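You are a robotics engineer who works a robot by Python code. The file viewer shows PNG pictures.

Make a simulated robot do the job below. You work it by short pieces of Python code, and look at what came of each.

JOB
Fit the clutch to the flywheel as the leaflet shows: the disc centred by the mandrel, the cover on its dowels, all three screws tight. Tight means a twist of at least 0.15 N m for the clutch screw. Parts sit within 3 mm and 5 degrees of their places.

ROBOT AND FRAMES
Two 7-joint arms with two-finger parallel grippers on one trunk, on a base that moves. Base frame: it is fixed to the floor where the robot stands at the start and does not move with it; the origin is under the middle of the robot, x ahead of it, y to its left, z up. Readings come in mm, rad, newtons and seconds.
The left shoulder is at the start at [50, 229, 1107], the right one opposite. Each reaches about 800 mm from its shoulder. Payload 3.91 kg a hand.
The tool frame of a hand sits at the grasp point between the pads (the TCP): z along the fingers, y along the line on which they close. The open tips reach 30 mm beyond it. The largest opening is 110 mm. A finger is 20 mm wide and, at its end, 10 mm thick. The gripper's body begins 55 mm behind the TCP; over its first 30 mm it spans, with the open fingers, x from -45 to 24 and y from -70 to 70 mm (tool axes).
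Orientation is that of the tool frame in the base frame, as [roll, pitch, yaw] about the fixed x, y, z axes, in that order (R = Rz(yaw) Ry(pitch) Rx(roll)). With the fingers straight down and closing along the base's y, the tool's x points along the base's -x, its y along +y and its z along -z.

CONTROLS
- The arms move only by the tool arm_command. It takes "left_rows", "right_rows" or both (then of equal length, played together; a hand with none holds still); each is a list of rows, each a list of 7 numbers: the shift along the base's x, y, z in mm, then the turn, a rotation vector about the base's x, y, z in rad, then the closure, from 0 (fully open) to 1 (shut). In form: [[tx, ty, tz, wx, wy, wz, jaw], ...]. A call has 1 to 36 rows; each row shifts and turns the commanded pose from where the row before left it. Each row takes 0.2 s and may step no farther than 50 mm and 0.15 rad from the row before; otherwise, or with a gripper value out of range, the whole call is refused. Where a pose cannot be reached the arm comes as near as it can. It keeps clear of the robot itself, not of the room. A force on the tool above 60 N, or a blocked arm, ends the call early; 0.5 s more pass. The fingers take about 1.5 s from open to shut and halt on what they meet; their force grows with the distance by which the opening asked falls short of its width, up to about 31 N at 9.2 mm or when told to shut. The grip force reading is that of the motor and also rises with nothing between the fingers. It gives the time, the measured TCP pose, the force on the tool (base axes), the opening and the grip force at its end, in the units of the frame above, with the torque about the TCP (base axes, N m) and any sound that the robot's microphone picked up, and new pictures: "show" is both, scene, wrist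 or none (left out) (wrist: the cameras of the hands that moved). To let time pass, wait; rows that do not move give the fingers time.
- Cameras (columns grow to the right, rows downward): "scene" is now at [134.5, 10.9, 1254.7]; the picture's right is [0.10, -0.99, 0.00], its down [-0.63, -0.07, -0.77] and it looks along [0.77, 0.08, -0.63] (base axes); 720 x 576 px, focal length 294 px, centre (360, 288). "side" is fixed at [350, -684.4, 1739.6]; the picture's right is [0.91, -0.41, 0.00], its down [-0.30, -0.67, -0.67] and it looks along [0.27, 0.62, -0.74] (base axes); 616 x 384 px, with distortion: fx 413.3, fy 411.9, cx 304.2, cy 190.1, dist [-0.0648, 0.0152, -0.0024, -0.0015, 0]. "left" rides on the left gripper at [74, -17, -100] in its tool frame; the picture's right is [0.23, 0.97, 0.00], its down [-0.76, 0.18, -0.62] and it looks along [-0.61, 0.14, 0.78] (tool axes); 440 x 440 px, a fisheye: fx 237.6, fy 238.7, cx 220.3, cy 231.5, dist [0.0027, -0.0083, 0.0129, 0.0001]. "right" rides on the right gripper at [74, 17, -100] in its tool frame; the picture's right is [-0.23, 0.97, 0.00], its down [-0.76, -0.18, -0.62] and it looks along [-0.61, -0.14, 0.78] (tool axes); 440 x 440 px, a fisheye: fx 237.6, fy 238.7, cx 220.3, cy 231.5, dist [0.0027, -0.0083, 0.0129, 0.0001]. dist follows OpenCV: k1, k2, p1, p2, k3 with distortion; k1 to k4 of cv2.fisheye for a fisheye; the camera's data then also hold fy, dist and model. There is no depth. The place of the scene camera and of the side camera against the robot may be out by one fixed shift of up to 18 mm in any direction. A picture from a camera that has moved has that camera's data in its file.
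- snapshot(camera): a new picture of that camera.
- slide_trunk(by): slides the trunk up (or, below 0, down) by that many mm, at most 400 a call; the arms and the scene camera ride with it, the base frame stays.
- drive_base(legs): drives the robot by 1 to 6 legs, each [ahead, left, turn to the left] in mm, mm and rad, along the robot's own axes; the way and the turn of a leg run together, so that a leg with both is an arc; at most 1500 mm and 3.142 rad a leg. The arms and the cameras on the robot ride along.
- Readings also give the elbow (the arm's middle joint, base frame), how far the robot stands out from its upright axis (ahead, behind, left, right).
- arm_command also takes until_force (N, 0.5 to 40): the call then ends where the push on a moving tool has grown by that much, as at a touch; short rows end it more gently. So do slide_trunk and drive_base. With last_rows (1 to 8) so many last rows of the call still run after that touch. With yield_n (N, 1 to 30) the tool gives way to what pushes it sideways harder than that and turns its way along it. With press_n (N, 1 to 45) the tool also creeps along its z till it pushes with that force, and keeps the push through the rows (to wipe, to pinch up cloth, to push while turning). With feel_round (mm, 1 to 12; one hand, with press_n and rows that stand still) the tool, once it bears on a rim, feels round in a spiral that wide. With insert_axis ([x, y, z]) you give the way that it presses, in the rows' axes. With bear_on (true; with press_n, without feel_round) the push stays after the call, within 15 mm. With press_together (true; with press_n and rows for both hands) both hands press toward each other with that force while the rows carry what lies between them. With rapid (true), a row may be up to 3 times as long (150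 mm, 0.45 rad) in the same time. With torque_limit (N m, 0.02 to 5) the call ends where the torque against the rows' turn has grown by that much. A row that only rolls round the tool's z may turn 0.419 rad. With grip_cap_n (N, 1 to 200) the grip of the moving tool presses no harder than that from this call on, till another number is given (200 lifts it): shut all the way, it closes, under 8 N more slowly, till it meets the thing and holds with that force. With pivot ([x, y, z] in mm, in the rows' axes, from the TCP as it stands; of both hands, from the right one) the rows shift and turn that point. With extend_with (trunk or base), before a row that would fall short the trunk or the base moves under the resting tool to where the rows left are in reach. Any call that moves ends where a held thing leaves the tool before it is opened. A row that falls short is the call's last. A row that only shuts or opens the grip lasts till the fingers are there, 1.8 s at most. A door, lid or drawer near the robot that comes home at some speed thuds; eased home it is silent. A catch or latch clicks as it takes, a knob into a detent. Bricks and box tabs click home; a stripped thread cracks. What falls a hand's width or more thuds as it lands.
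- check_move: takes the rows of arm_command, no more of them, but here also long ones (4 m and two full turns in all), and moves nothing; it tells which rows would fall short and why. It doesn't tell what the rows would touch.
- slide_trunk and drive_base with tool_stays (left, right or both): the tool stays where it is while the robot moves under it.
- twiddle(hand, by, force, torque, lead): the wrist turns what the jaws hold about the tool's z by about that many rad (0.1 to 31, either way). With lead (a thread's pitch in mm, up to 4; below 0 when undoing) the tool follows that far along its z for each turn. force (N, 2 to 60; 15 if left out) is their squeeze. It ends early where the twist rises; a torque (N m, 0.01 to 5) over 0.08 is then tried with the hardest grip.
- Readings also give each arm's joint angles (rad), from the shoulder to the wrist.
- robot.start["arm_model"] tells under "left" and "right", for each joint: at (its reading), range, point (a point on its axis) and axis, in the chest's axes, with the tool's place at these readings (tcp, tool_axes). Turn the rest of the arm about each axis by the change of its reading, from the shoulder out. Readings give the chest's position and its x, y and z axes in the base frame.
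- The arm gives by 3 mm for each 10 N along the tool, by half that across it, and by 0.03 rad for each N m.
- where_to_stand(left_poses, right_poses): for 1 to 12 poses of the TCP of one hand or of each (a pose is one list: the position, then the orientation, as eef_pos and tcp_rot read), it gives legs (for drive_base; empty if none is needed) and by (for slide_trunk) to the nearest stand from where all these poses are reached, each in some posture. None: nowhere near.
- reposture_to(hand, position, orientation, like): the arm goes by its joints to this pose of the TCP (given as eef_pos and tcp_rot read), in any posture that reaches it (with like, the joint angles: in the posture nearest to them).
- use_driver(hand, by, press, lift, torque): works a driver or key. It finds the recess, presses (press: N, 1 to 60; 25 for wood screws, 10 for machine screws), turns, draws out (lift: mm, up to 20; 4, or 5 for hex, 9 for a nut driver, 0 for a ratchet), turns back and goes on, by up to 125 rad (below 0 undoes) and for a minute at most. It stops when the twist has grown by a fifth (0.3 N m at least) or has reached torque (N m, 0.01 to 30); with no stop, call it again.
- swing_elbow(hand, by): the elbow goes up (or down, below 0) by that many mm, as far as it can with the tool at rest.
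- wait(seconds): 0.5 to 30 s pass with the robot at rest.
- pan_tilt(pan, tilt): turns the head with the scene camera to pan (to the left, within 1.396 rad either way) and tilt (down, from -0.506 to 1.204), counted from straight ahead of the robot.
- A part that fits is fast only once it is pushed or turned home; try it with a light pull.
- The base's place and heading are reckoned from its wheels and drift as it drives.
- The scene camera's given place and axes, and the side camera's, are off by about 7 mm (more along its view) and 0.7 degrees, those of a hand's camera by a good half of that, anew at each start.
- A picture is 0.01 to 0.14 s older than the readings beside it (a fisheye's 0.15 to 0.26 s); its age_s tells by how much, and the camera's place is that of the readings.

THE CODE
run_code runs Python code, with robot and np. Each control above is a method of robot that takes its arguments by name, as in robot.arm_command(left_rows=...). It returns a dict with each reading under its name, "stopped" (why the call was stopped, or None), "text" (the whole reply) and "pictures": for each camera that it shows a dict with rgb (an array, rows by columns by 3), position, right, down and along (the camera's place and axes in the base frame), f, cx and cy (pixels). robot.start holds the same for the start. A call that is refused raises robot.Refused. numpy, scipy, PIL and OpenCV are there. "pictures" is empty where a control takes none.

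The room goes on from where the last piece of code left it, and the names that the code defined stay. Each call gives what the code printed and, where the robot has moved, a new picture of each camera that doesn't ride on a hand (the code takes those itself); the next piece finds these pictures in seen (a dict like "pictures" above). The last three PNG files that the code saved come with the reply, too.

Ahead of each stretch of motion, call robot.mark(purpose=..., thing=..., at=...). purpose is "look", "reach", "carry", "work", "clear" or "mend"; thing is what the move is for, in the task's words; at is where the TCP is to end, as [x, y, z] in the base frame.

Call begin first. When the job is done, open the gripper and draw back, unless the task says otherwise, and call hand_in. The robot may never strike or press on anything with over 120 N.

Request:
begin()

```text
The code runs in /workdir/runs/start0.
time: 0.0
left_eef_pos: [384.9, 162.8, 1126.2]
left_tcp_rot: [3.14, 0.001, -3.14]
left_force: [-0.1, 0.5, 0.4]
left_wrist_torque: [-0.03, 0.0, -0.01]
left_width: 110.0
left_gripper_force: 0.0
left_joint angles: [1.911, 0.714, -1.295, 1.85, -1.159, 1.958, -1.887]
left_elbow: [280.7, 415.0, 1194.5]
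right_eef_pos: [368.7, -192.0, 1088.6]
right_tcp_rot: [-3.141, -0.001, -3.141]
right_force: [0.3, -0.8, -0.2]
right_wrist_torque: [-0.03, 0.02, -0.01]
right_width: 109.8
right_gripper_force: 0.1
right_joint angles: [1.698, 0.819, -1.131, 1.997, -1.246, 2.011, -1.871]
right_elbow: [271.5, -442.3, 1146.4]
trunk travel left (down, up): [-327.0, 176.0]
robot x, y, heading: [1.3, 6.3, -0.003]
stands out: [429.0, 295.0, 484.0, 511.0]
chest position: [0.3, 0.2, 1107.8]
chest axes: [[1.0, 0.0, 0.0], [0.0, 1.0, 0.0], [0.0, 0.0, 1.0]]
head pan, tilt: [0.103, 0.684]
at 0 s; pictures: scene, side
```

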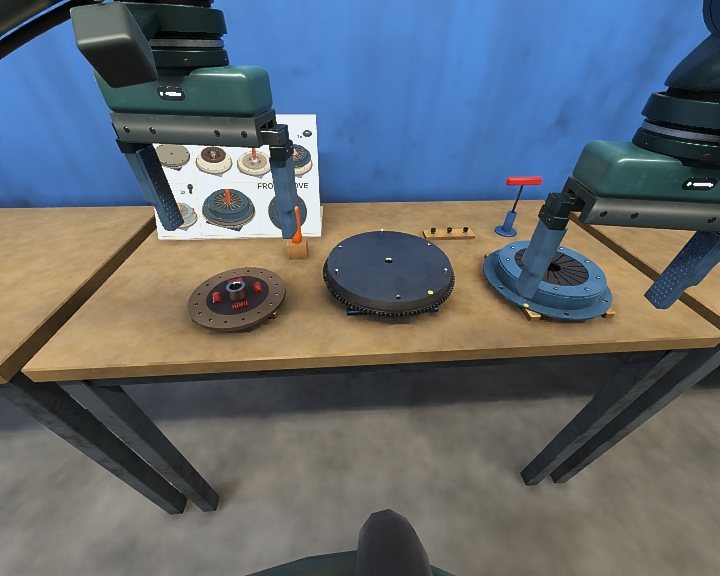

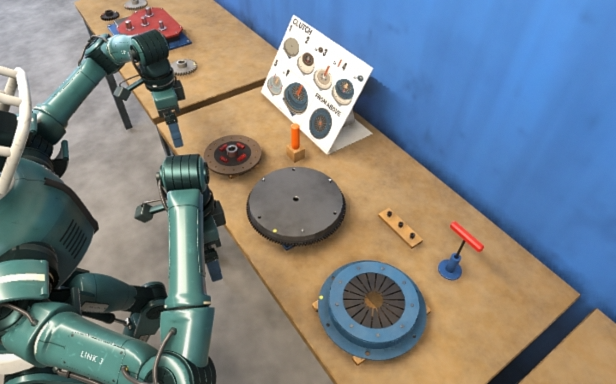

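```python
from PIL import Image
import cv2, json
print(robot.start.keys())
print(robot.start['arm_model'])
def save(p,name,crop=None,s=1):
    im=Image.fromarray(p['rgb'] if isinstance(p,dict) else p)
    if crop: im=im.crop(crop)
    if s!=1: im=im.resize((int(im.width*s),int(im.height*s)),Image.LANCZOS)
    im.save(name)
P={}
for c in ['scene','side','left','right']:
    r=robot.snapshot(camera=c)
    p=r['pictures'][c]; P[c]=p
    print(c,{k:v for k,v in p.items() if k!='rgb'})
save(P['side'],'a.png',(250,0,400,170),6)
save(P['left'],'b.png',None,2)
save(P['right'],'c.png',None,2)
```

```text
dict_keys(['stopped', 'text', 'time', 'left_eef_pos', 'left_tcp_rot', 'left_force', 'left_wrist_torque', 'left_width', 'left_gripper_force', 'left_joint angles', 'left_elbow', 'right_eef_pos', 'right_tcp_rot', 'right_force', 'right_wrist_torque', 'right_width', 'right_gripper_force', 'right_joint angles', 'right_elbow', 'trunk travel left (down, up)', 'robot x, y, heading', 'stands out', 'chest position', 'chest axes', 'head pan, tilt', 'pictures', 'arm_model'])
{'left': {'at': [1.91131, 0.71314, -1.29538, 1.84918, -1.1596, 1.95896, -1.88583], 'range': [[-1.15192, 2.96706], [-0.40143, 2.56563], [-2.56563, 2.56563], [0.03491, 2.51327], [-2.86234, 2.86234], [-2.00713, 2.00713], [-3.00197, 3.00197]], 'point': [[50.0, 164.6, 0.0], [50.0, 229.0, 0.0], [116.3, 289.8, 23.5], [281.1, 417.2, 87.6], [325.1, 341.4, 131.5], [383.7, 161.9, 208.8], [383.8, 161.9, 153.8]], 'axis': [[0.0, -1.0, 0.0], [-0.334, 0.0, 0.9426], [-0.7129, -0.6542, -0.2526], [0.4891, -0.2057, -0.8476], [-0.2872, 0.8796, -0.3793], [0.9504, 0.311, 0.0015], [-0.0017, 0.0004, 1.0]], 'slides': [False, False, False, False, False, False, False], 'tcp': [384.0, 161.9, 18.8], 'tool_axes': [[-1.0, -0.0012, -0.0017], [-0.0012, 1.0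, -0.0004], [0.0017, -0.0004, -1.0]]}, 'right': {'at': [1.69855, 0.81891, -1.13097, 1.99683, -1.24582, 2.00992, -1.87047], 'range': [[-1.15192, 2.96706], [-0.40143, 2.56563], [-2.56563, 2.56563], [0.03491, 2.51327], [-2.86234, 2.86234], [-2.00713, 2.00713], [-3.00197, 3.00197]], 'point': [[50.0, -164.6, 0.0], [50.0, -229.0, 0.0], [113.0, -296.9, 8.1], [272.0, -443.1, 37.1], [315.0, -368.3, 83.7], [369.6, -191.9, 170.5], [369.6, -191.9, 115.5]], 'axis': [[0.0, -1.0, 0.0], [0.1274, 0.0, -0.9919], [0.6775, -0.7304, 0.087], [-0.4237, -0.2908, 0.8578], [0.2675, 0.8646, 0.4253], [-0.9554, 0.2954, 0.0004], [-0.0003, 0.0002, -1.0]], 'slides': [False, False, False, False, False, False, False], 'tcp': [369.5, -191.8, -19.5], 'tool_axes': [[-1.0, 0.0001, 0.0003], [0.0001, 1.0, 0.0002], [-0.0003, 0.0002, -1.0]]}}
scene {'position': array([ 134.5,   10.9, 1254.7]), 'right': array([ 0.1031, -0.9947,  0.    ]), 'down': array([-0.6287, -0.0652, -0.7749]), 'along': array([ 0.7708,  0.0799, -0.632 ]), 'f': 294.0, 'cx': 360.0, 'cy': 288.0, 'age_s': 0.048}
side {'position': array([ 350. , -684.4, 1739.6]), 'right': array([ 0.9134, -0.407 ,  0.    ]), 'down': array([-0.3004, -0.6741, -0.6748]), 'along': array([ 0.2747,  0.6164, -0.738 ]), 'f': 413.3, 'cx': 304.2, 'cy': 190.1, 'fy': 411.9, 'dist': array([-0.0648,  0.0152, -0.0024, -0.0015,  0.    ]), 'model': 'radial', 'age_s': 0.042}
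left {'position': array([ 307.7,  143.4, 1227. ]), 'right': array([-2.285e-01,  9.736e-01, -3.000e-04]), 'down': array([0.7602, 0.1786, 0.6248]), 'along': array([ 0.6083,  0.1426, -0.7808]), 'f': 237.6, 'cx': 220.3, 'cy': 231.5, 'fy': 238.7, 'dist': array([ 0.0027, -0.0083,  0.0129,  0.0001]), 'model': 'fisheye', 'age_s': 0.183}
right {'position': array([ 296.9, -174.7, 1188.3]), 'right': array([ 2.270e-01,  9.739e-01, -1.000e-04]), 'down': array([ 0.7625, -0.1776,  0.6222]), 'along': array([ 0.6059, -0.1414, -0.7829]), 'f': 237.6, 'cx': 220.3, 'cy': 231.5, 'fy': 238.7, 'dist': array([ 0.0027, -0.0083,  0.0129,  0.0001]), 'model': 'fisheye', 'age_s': 0.195}
at 0 s; pictures: a.png, b.png, c.png
```

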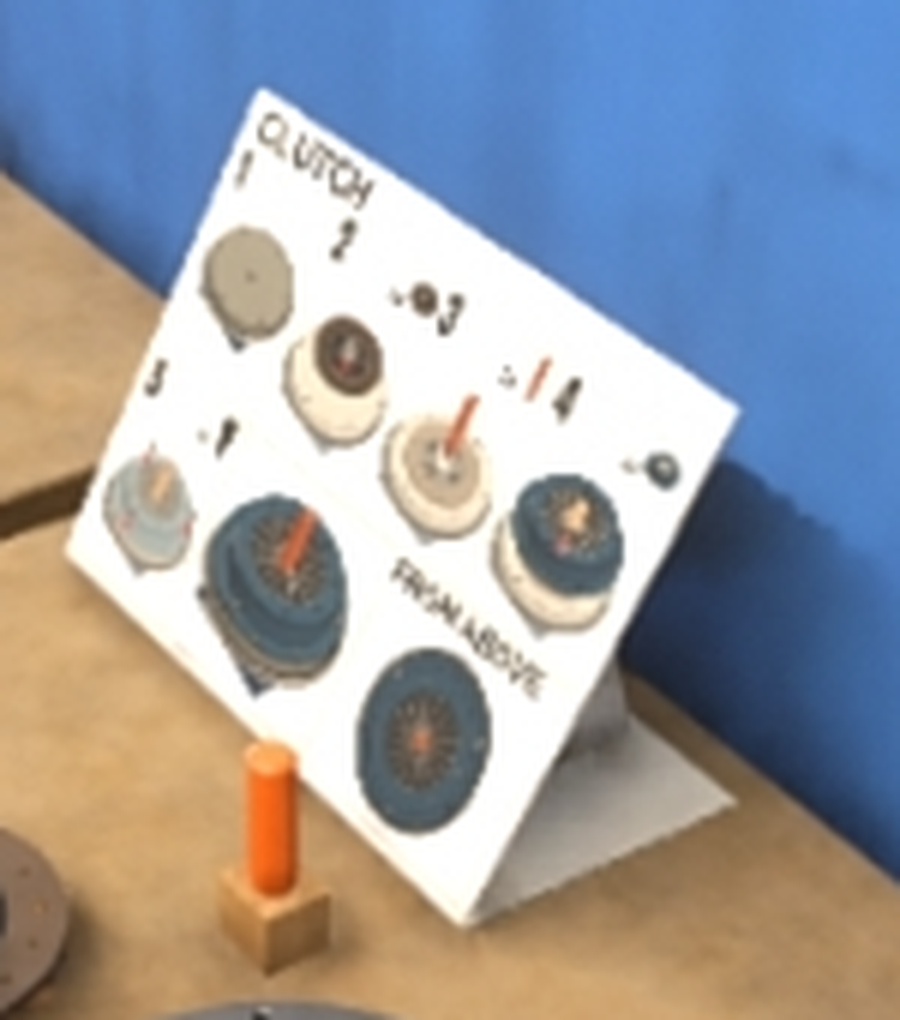

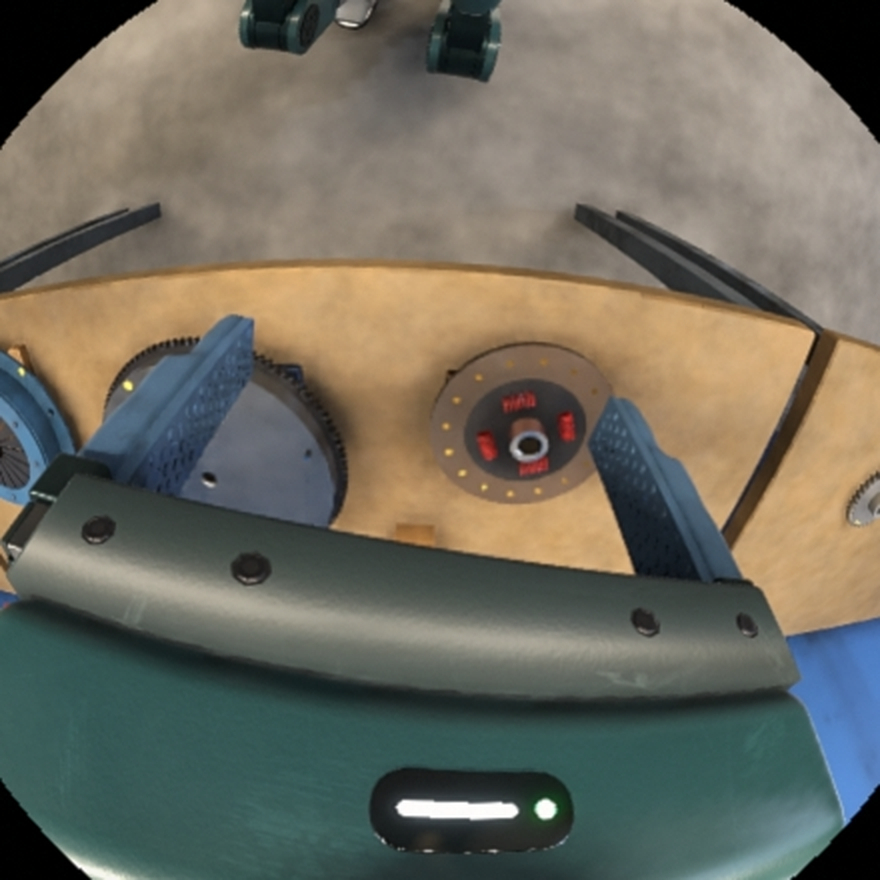

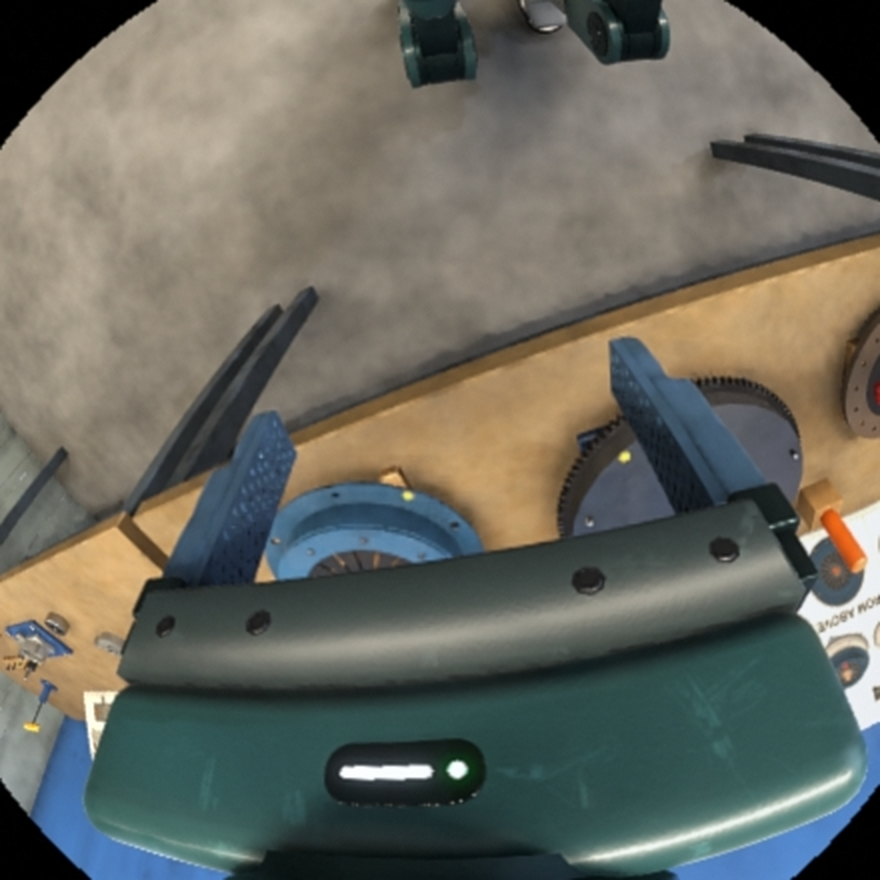

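```python
def avg(c,n=8):
    a=[]
    for i in range(n):
        p=robot.snapshot(camera=c)['pictures'][c]; a.append(p['rgb'].astype(float))
    p=dict(p); p['rgb']=np.clip(np.mean(a,0)+.5,0,255).astype(np.uint8); p['sd']=np.std(a,0).mean(); return p
for c in P: P[c]=avg(c); print(c,P[c]['sd'])
P0=dict(P)
save(P['scene'],'a.png',(145,105,335,275),6)
save(P['scene'],'b.png',(310,210,490,330),7)
save(P['scene'],'c.png',(470,165,630,330),7)
```

```text
scene 0.6905854219710401
side 0.6864899026227466
left 7.033266501574799
right 3.5363356928315413
at 0 s; pictures: a.png, b.png, c.png
```

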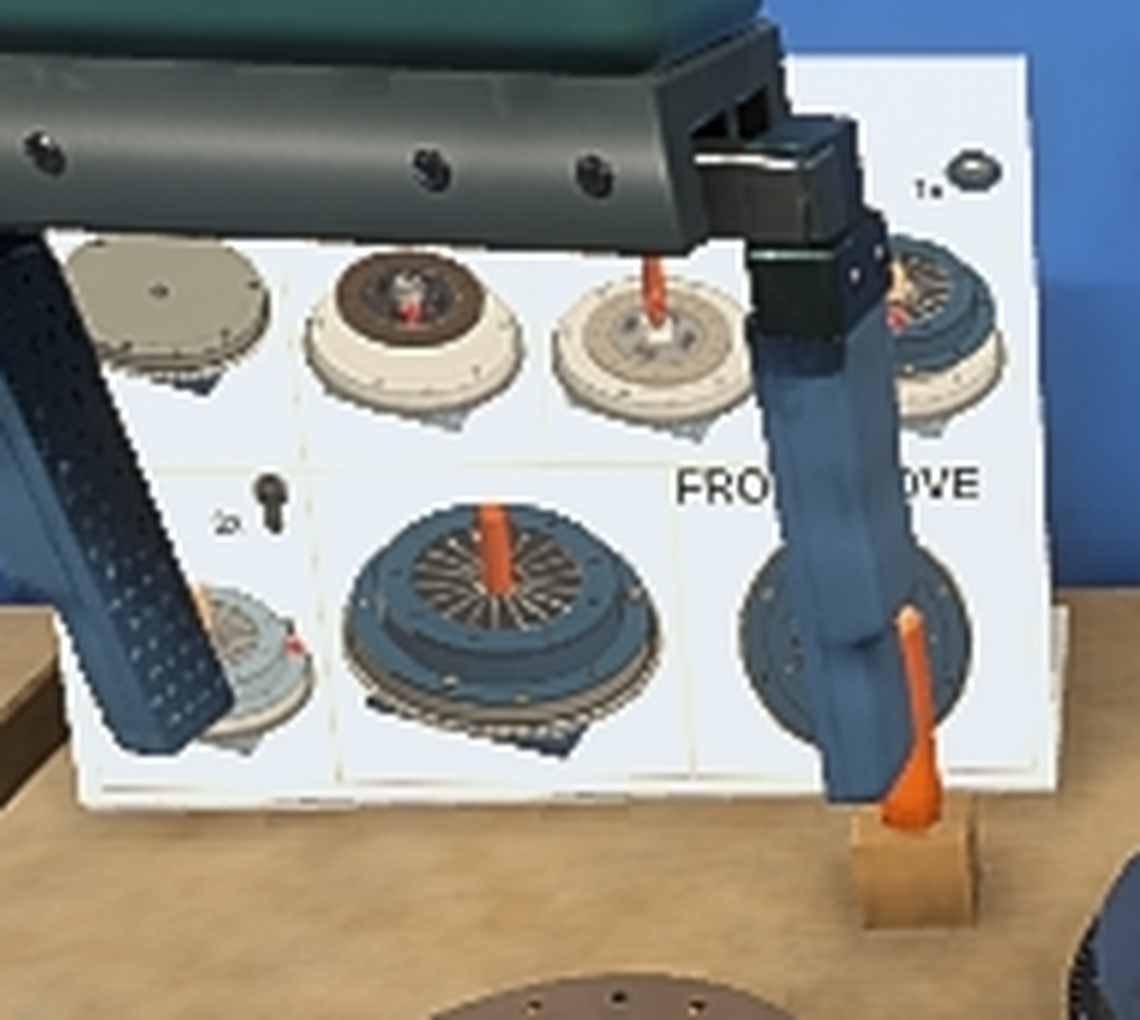

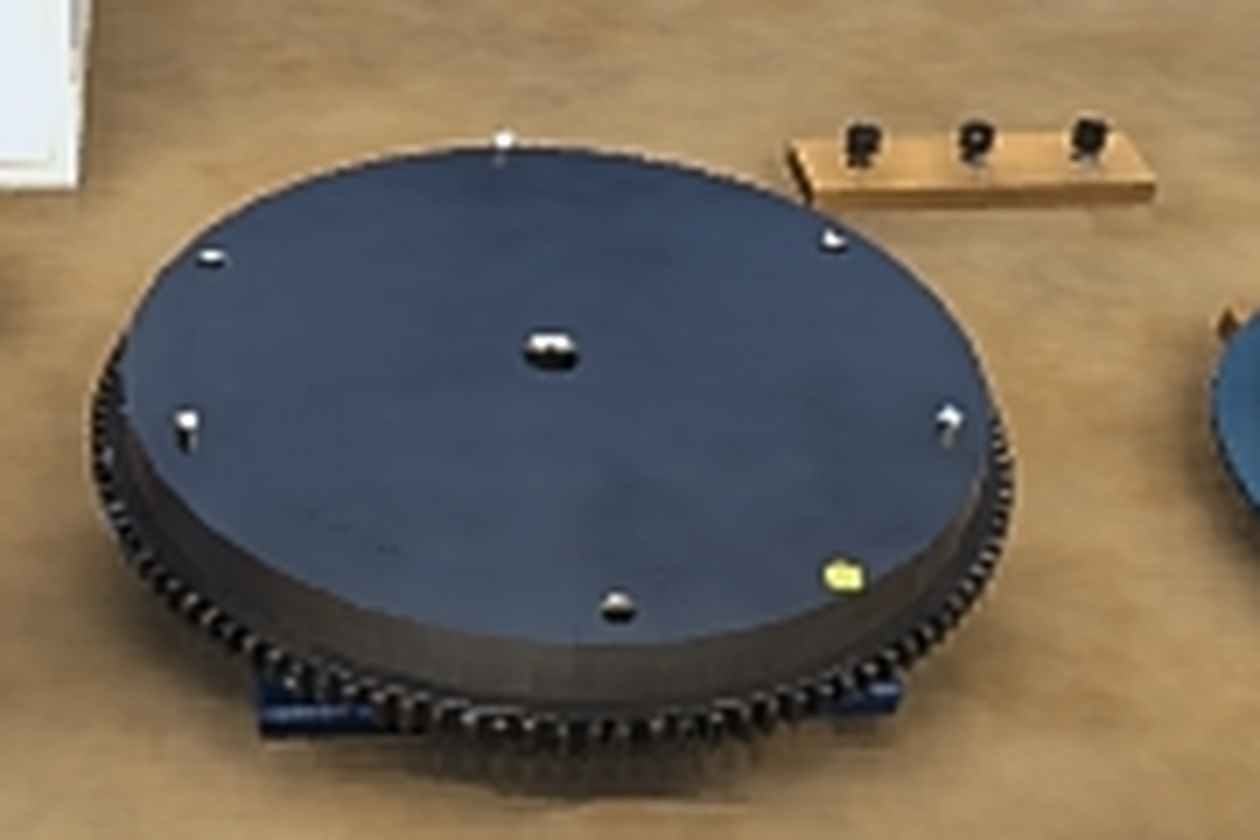

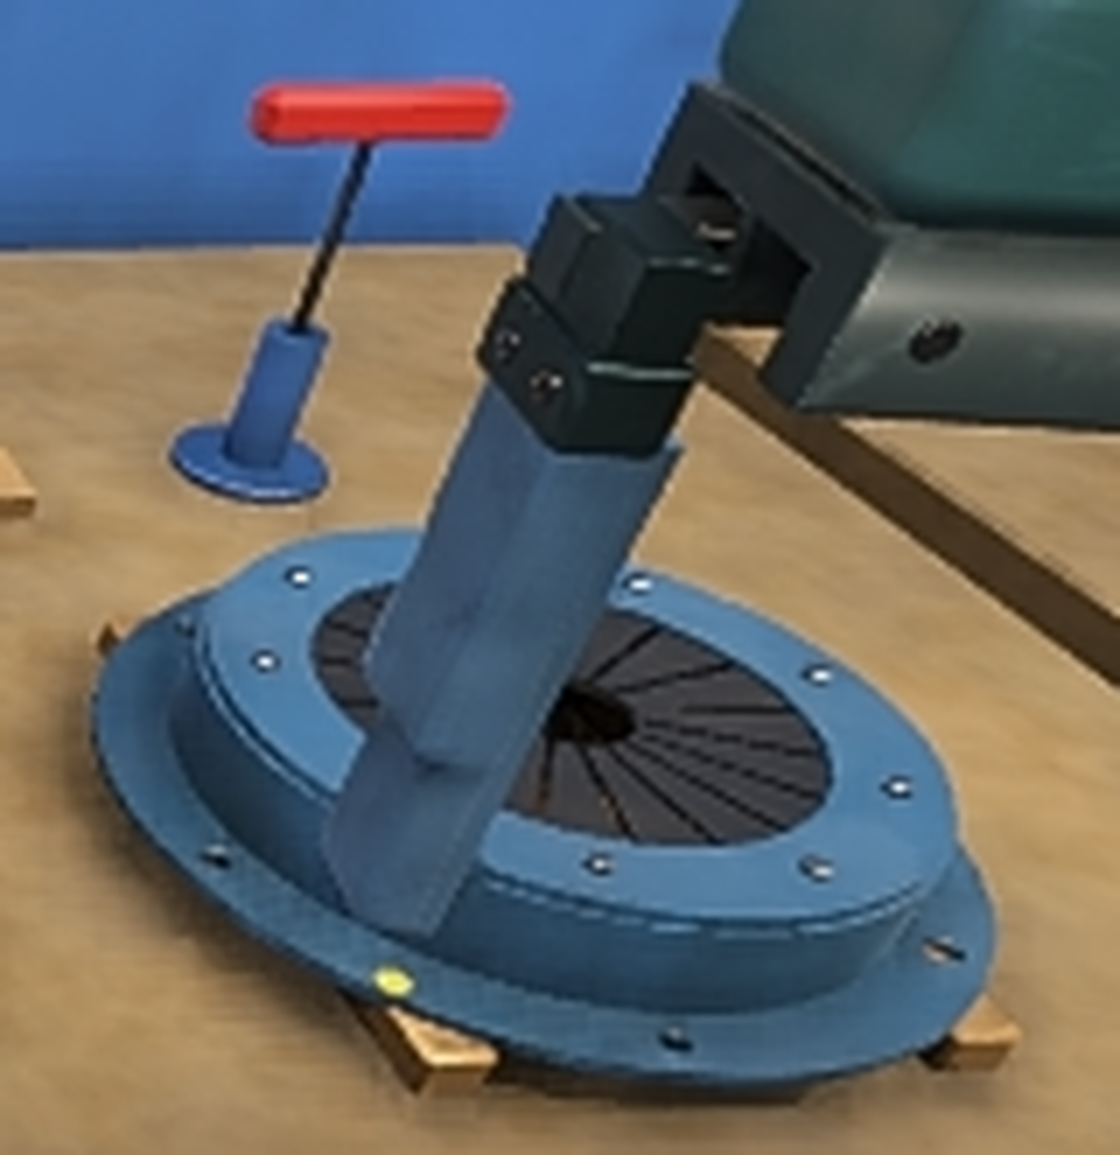

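```python
save(P['side'],'a.png',(195,115,360,260),7)
save(P['side'],'b.png',(300,195,495,375),6)
save(P['scene'],'c.png',(175,255,300,340),9)
```

```text
at 0 s; pictures: a.png, b.png, c.png
```

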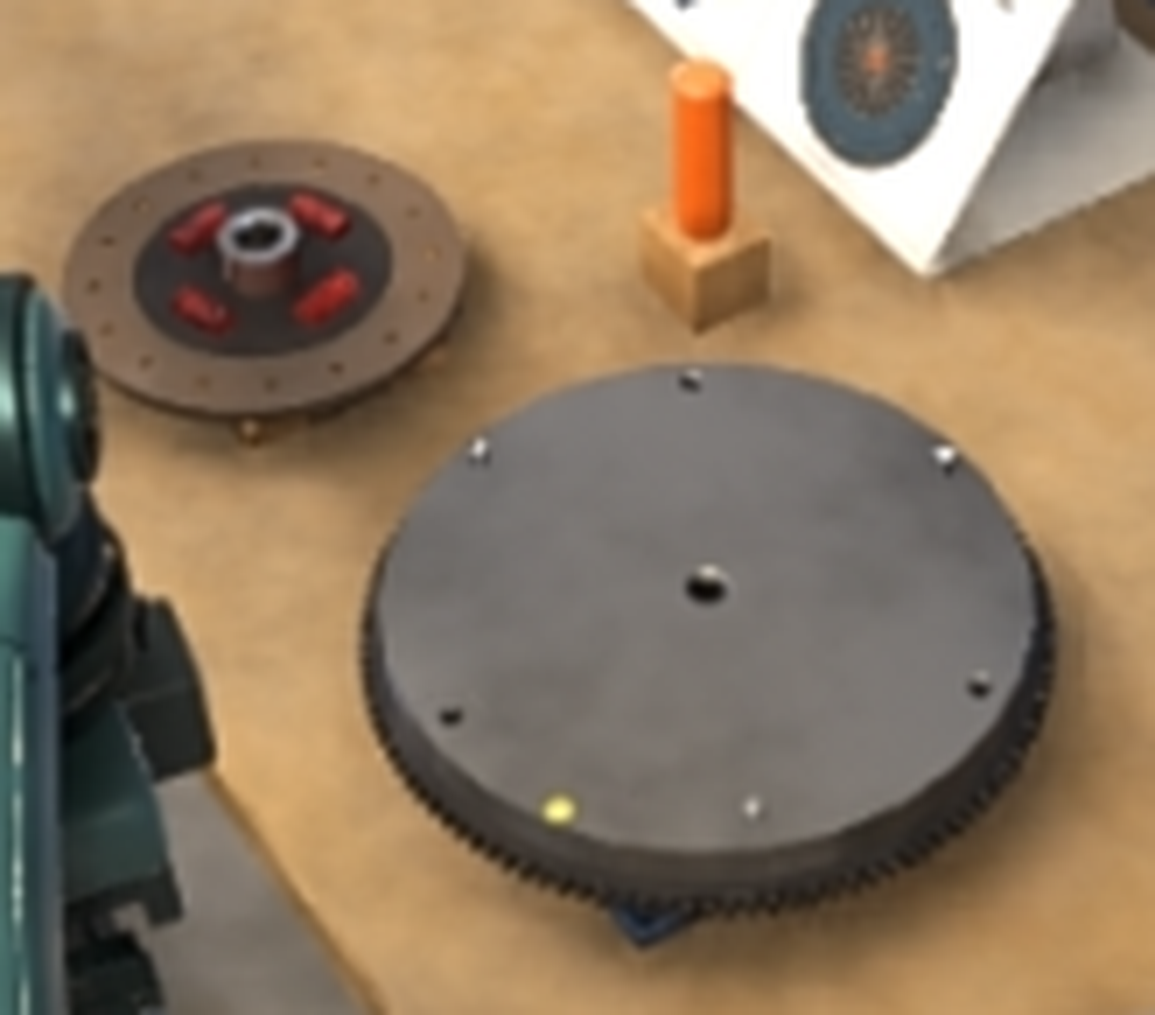

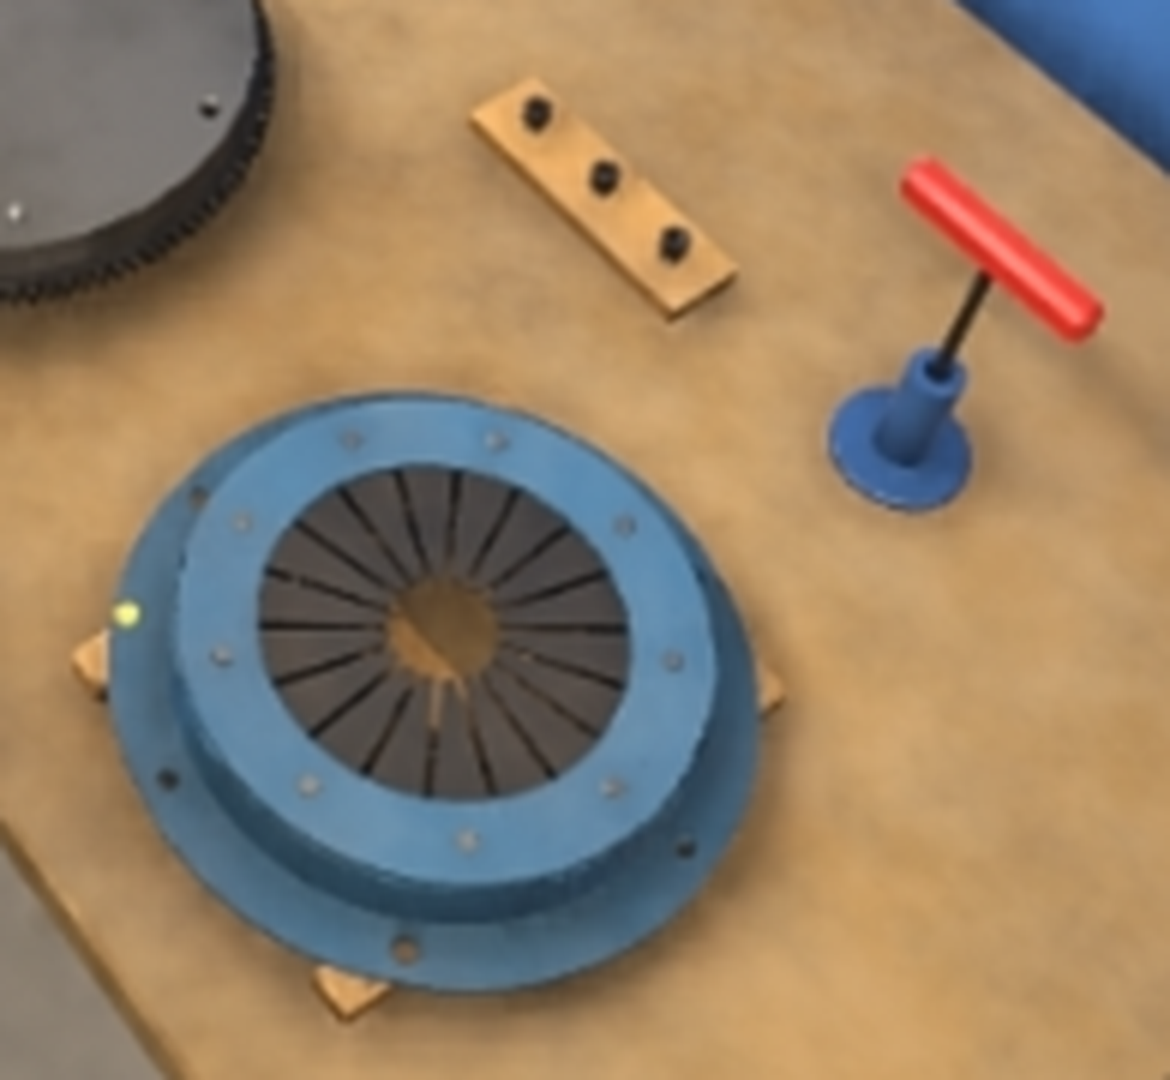

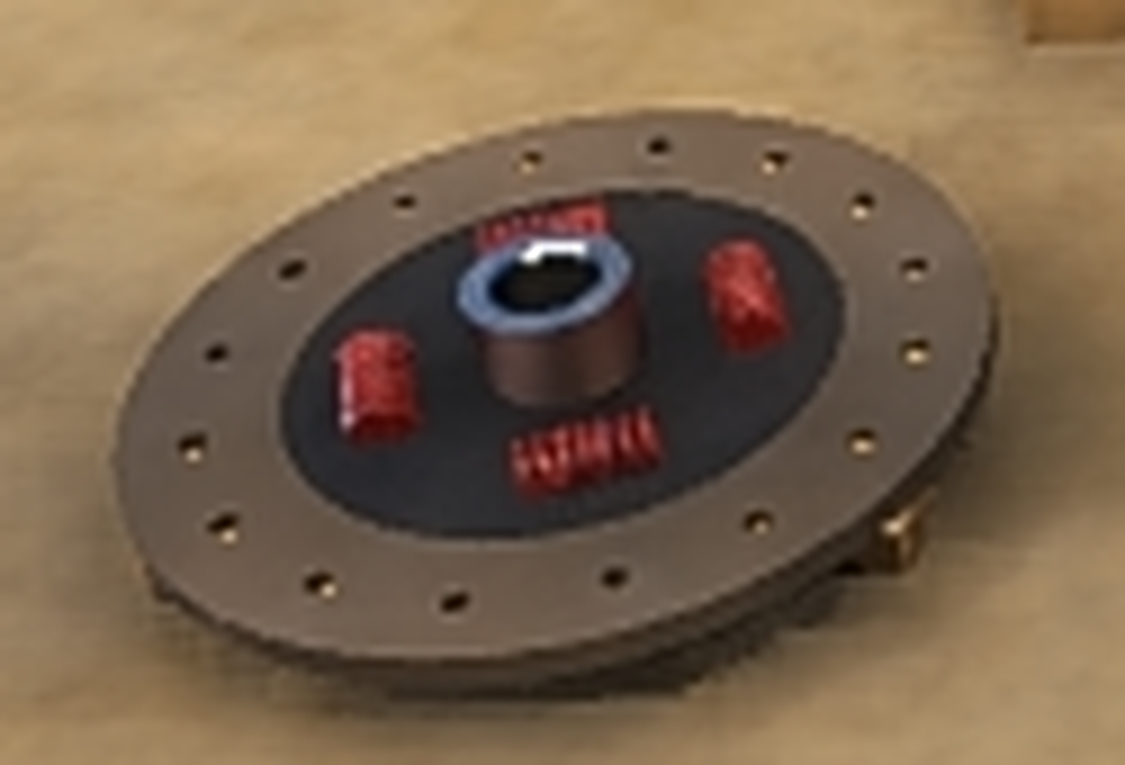

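```python
from scipy.spatial.transform import Rotation as Rot
from scipy.optimize import least_squares
np.set_printoptions(precision=2,suppress=True,linewidth=160)
def camR(p):
    R=np.array([p['right'],p['down'],p['along']],float).T
    u,s,vt=np.linalg.svd(R); return u@vt
def cam_pose(p,e=None):
    R=camR(p); t=np.array(p['position'],float)
    if e is not None:
        t=t+R@e[:3]; R=R@Rot.from_rotvec(e[3:6]).as_matrix()
    return R,t
def proj(p,X,e=None):
    R,t=cam_pose(p,e)
    X=np.atleast_2d(np.asarray(X,float)); c=(X-t)@R
    m=p.get('model'); fx=p['f']; fy=p.get('fy',fx)
    if m=='fisheye':
        r=np.hypot(c[:,0],c[:,1]); th=np.arctan2(r,c[:,2]); k=p['dist']
        td=th*(1+k[0]*th**2+k[1]*th**4+k[2]*th**6+k[3]*th**8)
        x=c[:,0]/np.maximum(r,1e-9)*td; y=c[:,1]/np.maximum(r,1e-9)*td
    else:
        x=c[:,0]/c[:,2]; y=c[:,1]/c[:,2]
        if m=='radial':
            k1,k2,p1,p2,k3=p['dist']; r2=x*x+y*y; d=1+k1*r2+k2*r2**2+k3*r2**3
            x,y=x*d+2*p1*x*y+p2*(r2+2*x*x), y*d+p1*(r2+2*y*y)+2*p2*x*y
    return np.c_[fx*x+p['cx'],fy*y+p['cy']]
def ray(p,uv,e=None):
    R,t=cam_pose(p,e); uv=np.atleast_2d(np.asarray(uv,float))
    m=p.get('model'); fx=p['f']; fy=p.get('fy',fx)
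    x=(uv[:,0]-p['cx'])/fx; y=(uv[:,1]-p['cy'])/fy
    if m=='fisheye':
        td=np.hypot(x,y); th=td.copy(); k=p['dist']
        for i in range(20): th=td/(1+k[0]*th**2+k[1]*th**4+k[2]*th**6+k[3]*th**8)
        s=np.sin(th)/np.maximum(td,1e-9); d=np.c_[x*s,y*s,np.cos(th)]
    else:
        if m=='radial':
            q=cv2.undistortPoints(np.c_[x,y].reshape(-1,1,2),np.eye(3),np.array(p['dist'])).reshape(-1,2); x,y=q[:,0],q[:,1]
        d=np.c_[x,y,np.ones_like(x)]; d/=np.linalg.norm(d,axis=1)[:,None]
    return t,d@R.T
def onz(p,uv,z,e=None):
    t,d=ray(p,uv,e); return t+d*((z-t[2])/d[:,2])[:,None]
def tri(obs):
    A=np.zeros((3,3)); b=np.zeros(3); L=[]
    for o in obs:
        t,d=ray(*o); d=d[0]; M=np.eye(3)-np.outer(d,d); A+=M; b+=M@t; L.append((M,t))
    X=np.linalg.solve(A,b); return X,np.array([np.linalg.norm(M@(X-t)) for M,t in L])
def uc(x,y,ox,oy,s): return (ox+x/s,oy+y/s)
sb=lambda x,y:uc(x,y,310,210,7); sc=lambda x,y:uc(x,y,470,165,7); sd=lambda x,y:uc(x,y,175,255,9); sa=lambda x,y:uc(x,y,145,105,6)
da=lambda x,y:uc(x,y,195,115,7); db=lambda x,y:uc(x,y,300,195,6); dl=lambda x,y:uc(x,y,250,0,6)
O={
'fc':{'scene':sb(551,352),'side':da(706,584),'left':(104.5,239.5)},
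'fy':{'scene':sb(843,576),'side':da(559,810),'left':(64,192.5),'right':(312.3,228.5)},
'h1':{'scene':sb(618,606),'side':da(451,713)},
'h2':{'scene':sb(833,240),'side':da(980,684)},
'h3':{'scene':sb(211,259),'side':da(691,380)},
'd1':{'scene':sb(187,420),'side':da(479,447),'left':(154,227),'right':(397.5,228)},
'd2':{'scene':sb(950,416),'side':da(752,804),'right':(294.5,261.5)},
'd3':{'scene':sb(504,139),'side':da(945,454)},
'hub':{'scene':sd(546,283),'side':da(258,234),'left':(264.5,222.7)},
'cy':{'scene':sc(393,982),'side':db(127,613),'right':(204,248),'left':(10.7,185.7)},
's1':{'scene':sb(864,136),'side':db(538,108)},
's2':{'scene':sb(978,133),'side':db(605,171)},
's3':{'scene':sb(1090,130),'side':db(676,238)},
'kl':{'scene':sc(255,115),'side':db(912,168)},
'kr':{'scene':sc(508,108),'side':db(1092,328)},
'kh':{'scene':sc(297,328),'side':db(938,370)},
'lf1':{'scene':sa(1027,57),'side':dl(741,410)},
'lf2':{'scene':sa(1056,790),'side':dl(466,927)},
'lf3':{'scene':sa(81,808),'side':dl(65,551)},
}
for k,o in O.items():
    print(k,*tri([(P0[c],uv) for c,uv in o.items() if c in('scene','side')]),*tri([(P0[c],uv) for c,uv in o.items()]))
save(P['left'],'a.png',(0,150,180,280),7)
save(P['left'],'b.png',(190,160,330,280),8)
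save(P['right'],'c.png',(120,160,440,320),4.5)
```

```text
fc [631.3   -2.04 914.53] [10.2 10.2] [626.38  -5.08 915.87] [13.45  7.59  6.76]
fy [542.32 -78.69 910.99] [9.76 9.76] [537.49 -82.22 912.66] [13.91  6.22  6.63  2.45]
h1 [521.71 -21.69 913.07] [10.19 10.19] [521.71 -21.69 913.07] [10.19 10.19]
h2 [705.23 -88.53 913.51] [10.15 10.15] [705.23 -88.53 913.51] [10.15 10.15]
h3 [668.39 102.62 916.24] [10.93 10.93] [668.39 102.62 916.24] [10.93 10.93]
d1 [574.49  94.44 923.5 ] [10.57 10.57] [571.76  90.85 919.69] [16.44  4.72  7.03  6.17]
d2 [ 603.39 -110.95  920.37] [9.44 9.44] [ 602.76 -112.44  918.14] [11.97  6.95  5.1 ]
d3 [741.28  16.53 923.34] [10.84 10.84] [741.28  16.53 923.34] [10.84 10.84]
hub [536.29 281.1  898.85] [11.17 11.17] [532.31 277.1  899.95] [13.7   9.11  5.82]
cy [ 581.49 -272.13  863.05] [8.88 8.88] [ 575.97 -272.81  866.46] [11.86  7.13  2.22  7.98]
s1 [ 860.83 -118.97  869.08] [10.53 10.53] [ 860.83 -118.97  869.08] [10.53 10.53]
s2 [ 868.98 -163.03  868.8 ] [10.2 10.2] [ 868.98 -163.03  868.8 ] [10.2 10.2]
s3 [ 877.92 -207.18  867.8 ] [10.23 10.23] [ 877.92 -207.18  867.8 ] [10.23 10.23]
kl [ 907.03 -284.02  989.62] [8.45 8.45] [ 907.03 -284.02  989.62] [8.45 8.45]
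kr [ 919.96 -374.79  991.55] [7.78 7.78] [ 919.96 -374.79  991.55] [7.78 7.78]
kh [ 915.01 -328.3   905.69] [9.59 9.59] [ 915.01 -328.3   905.69] [9.59 9.59]
lf1 [ 957.65  199.27 1118.2 ] [10.94 10.94] [ 957.65  199.27 1118.2 ] [10.94 10.94]
lf2 [816.95 180.23 853.53] [11.45 11.45] [816.95 180.23 853.53] [11.45 11.45]
lf3 [731.98 576.79 869.19] [13.21 13.21] [731.98 576.79 869.19] [13.21 13.21]
at 0 s; pictures: a.png, b.png, c.png
```

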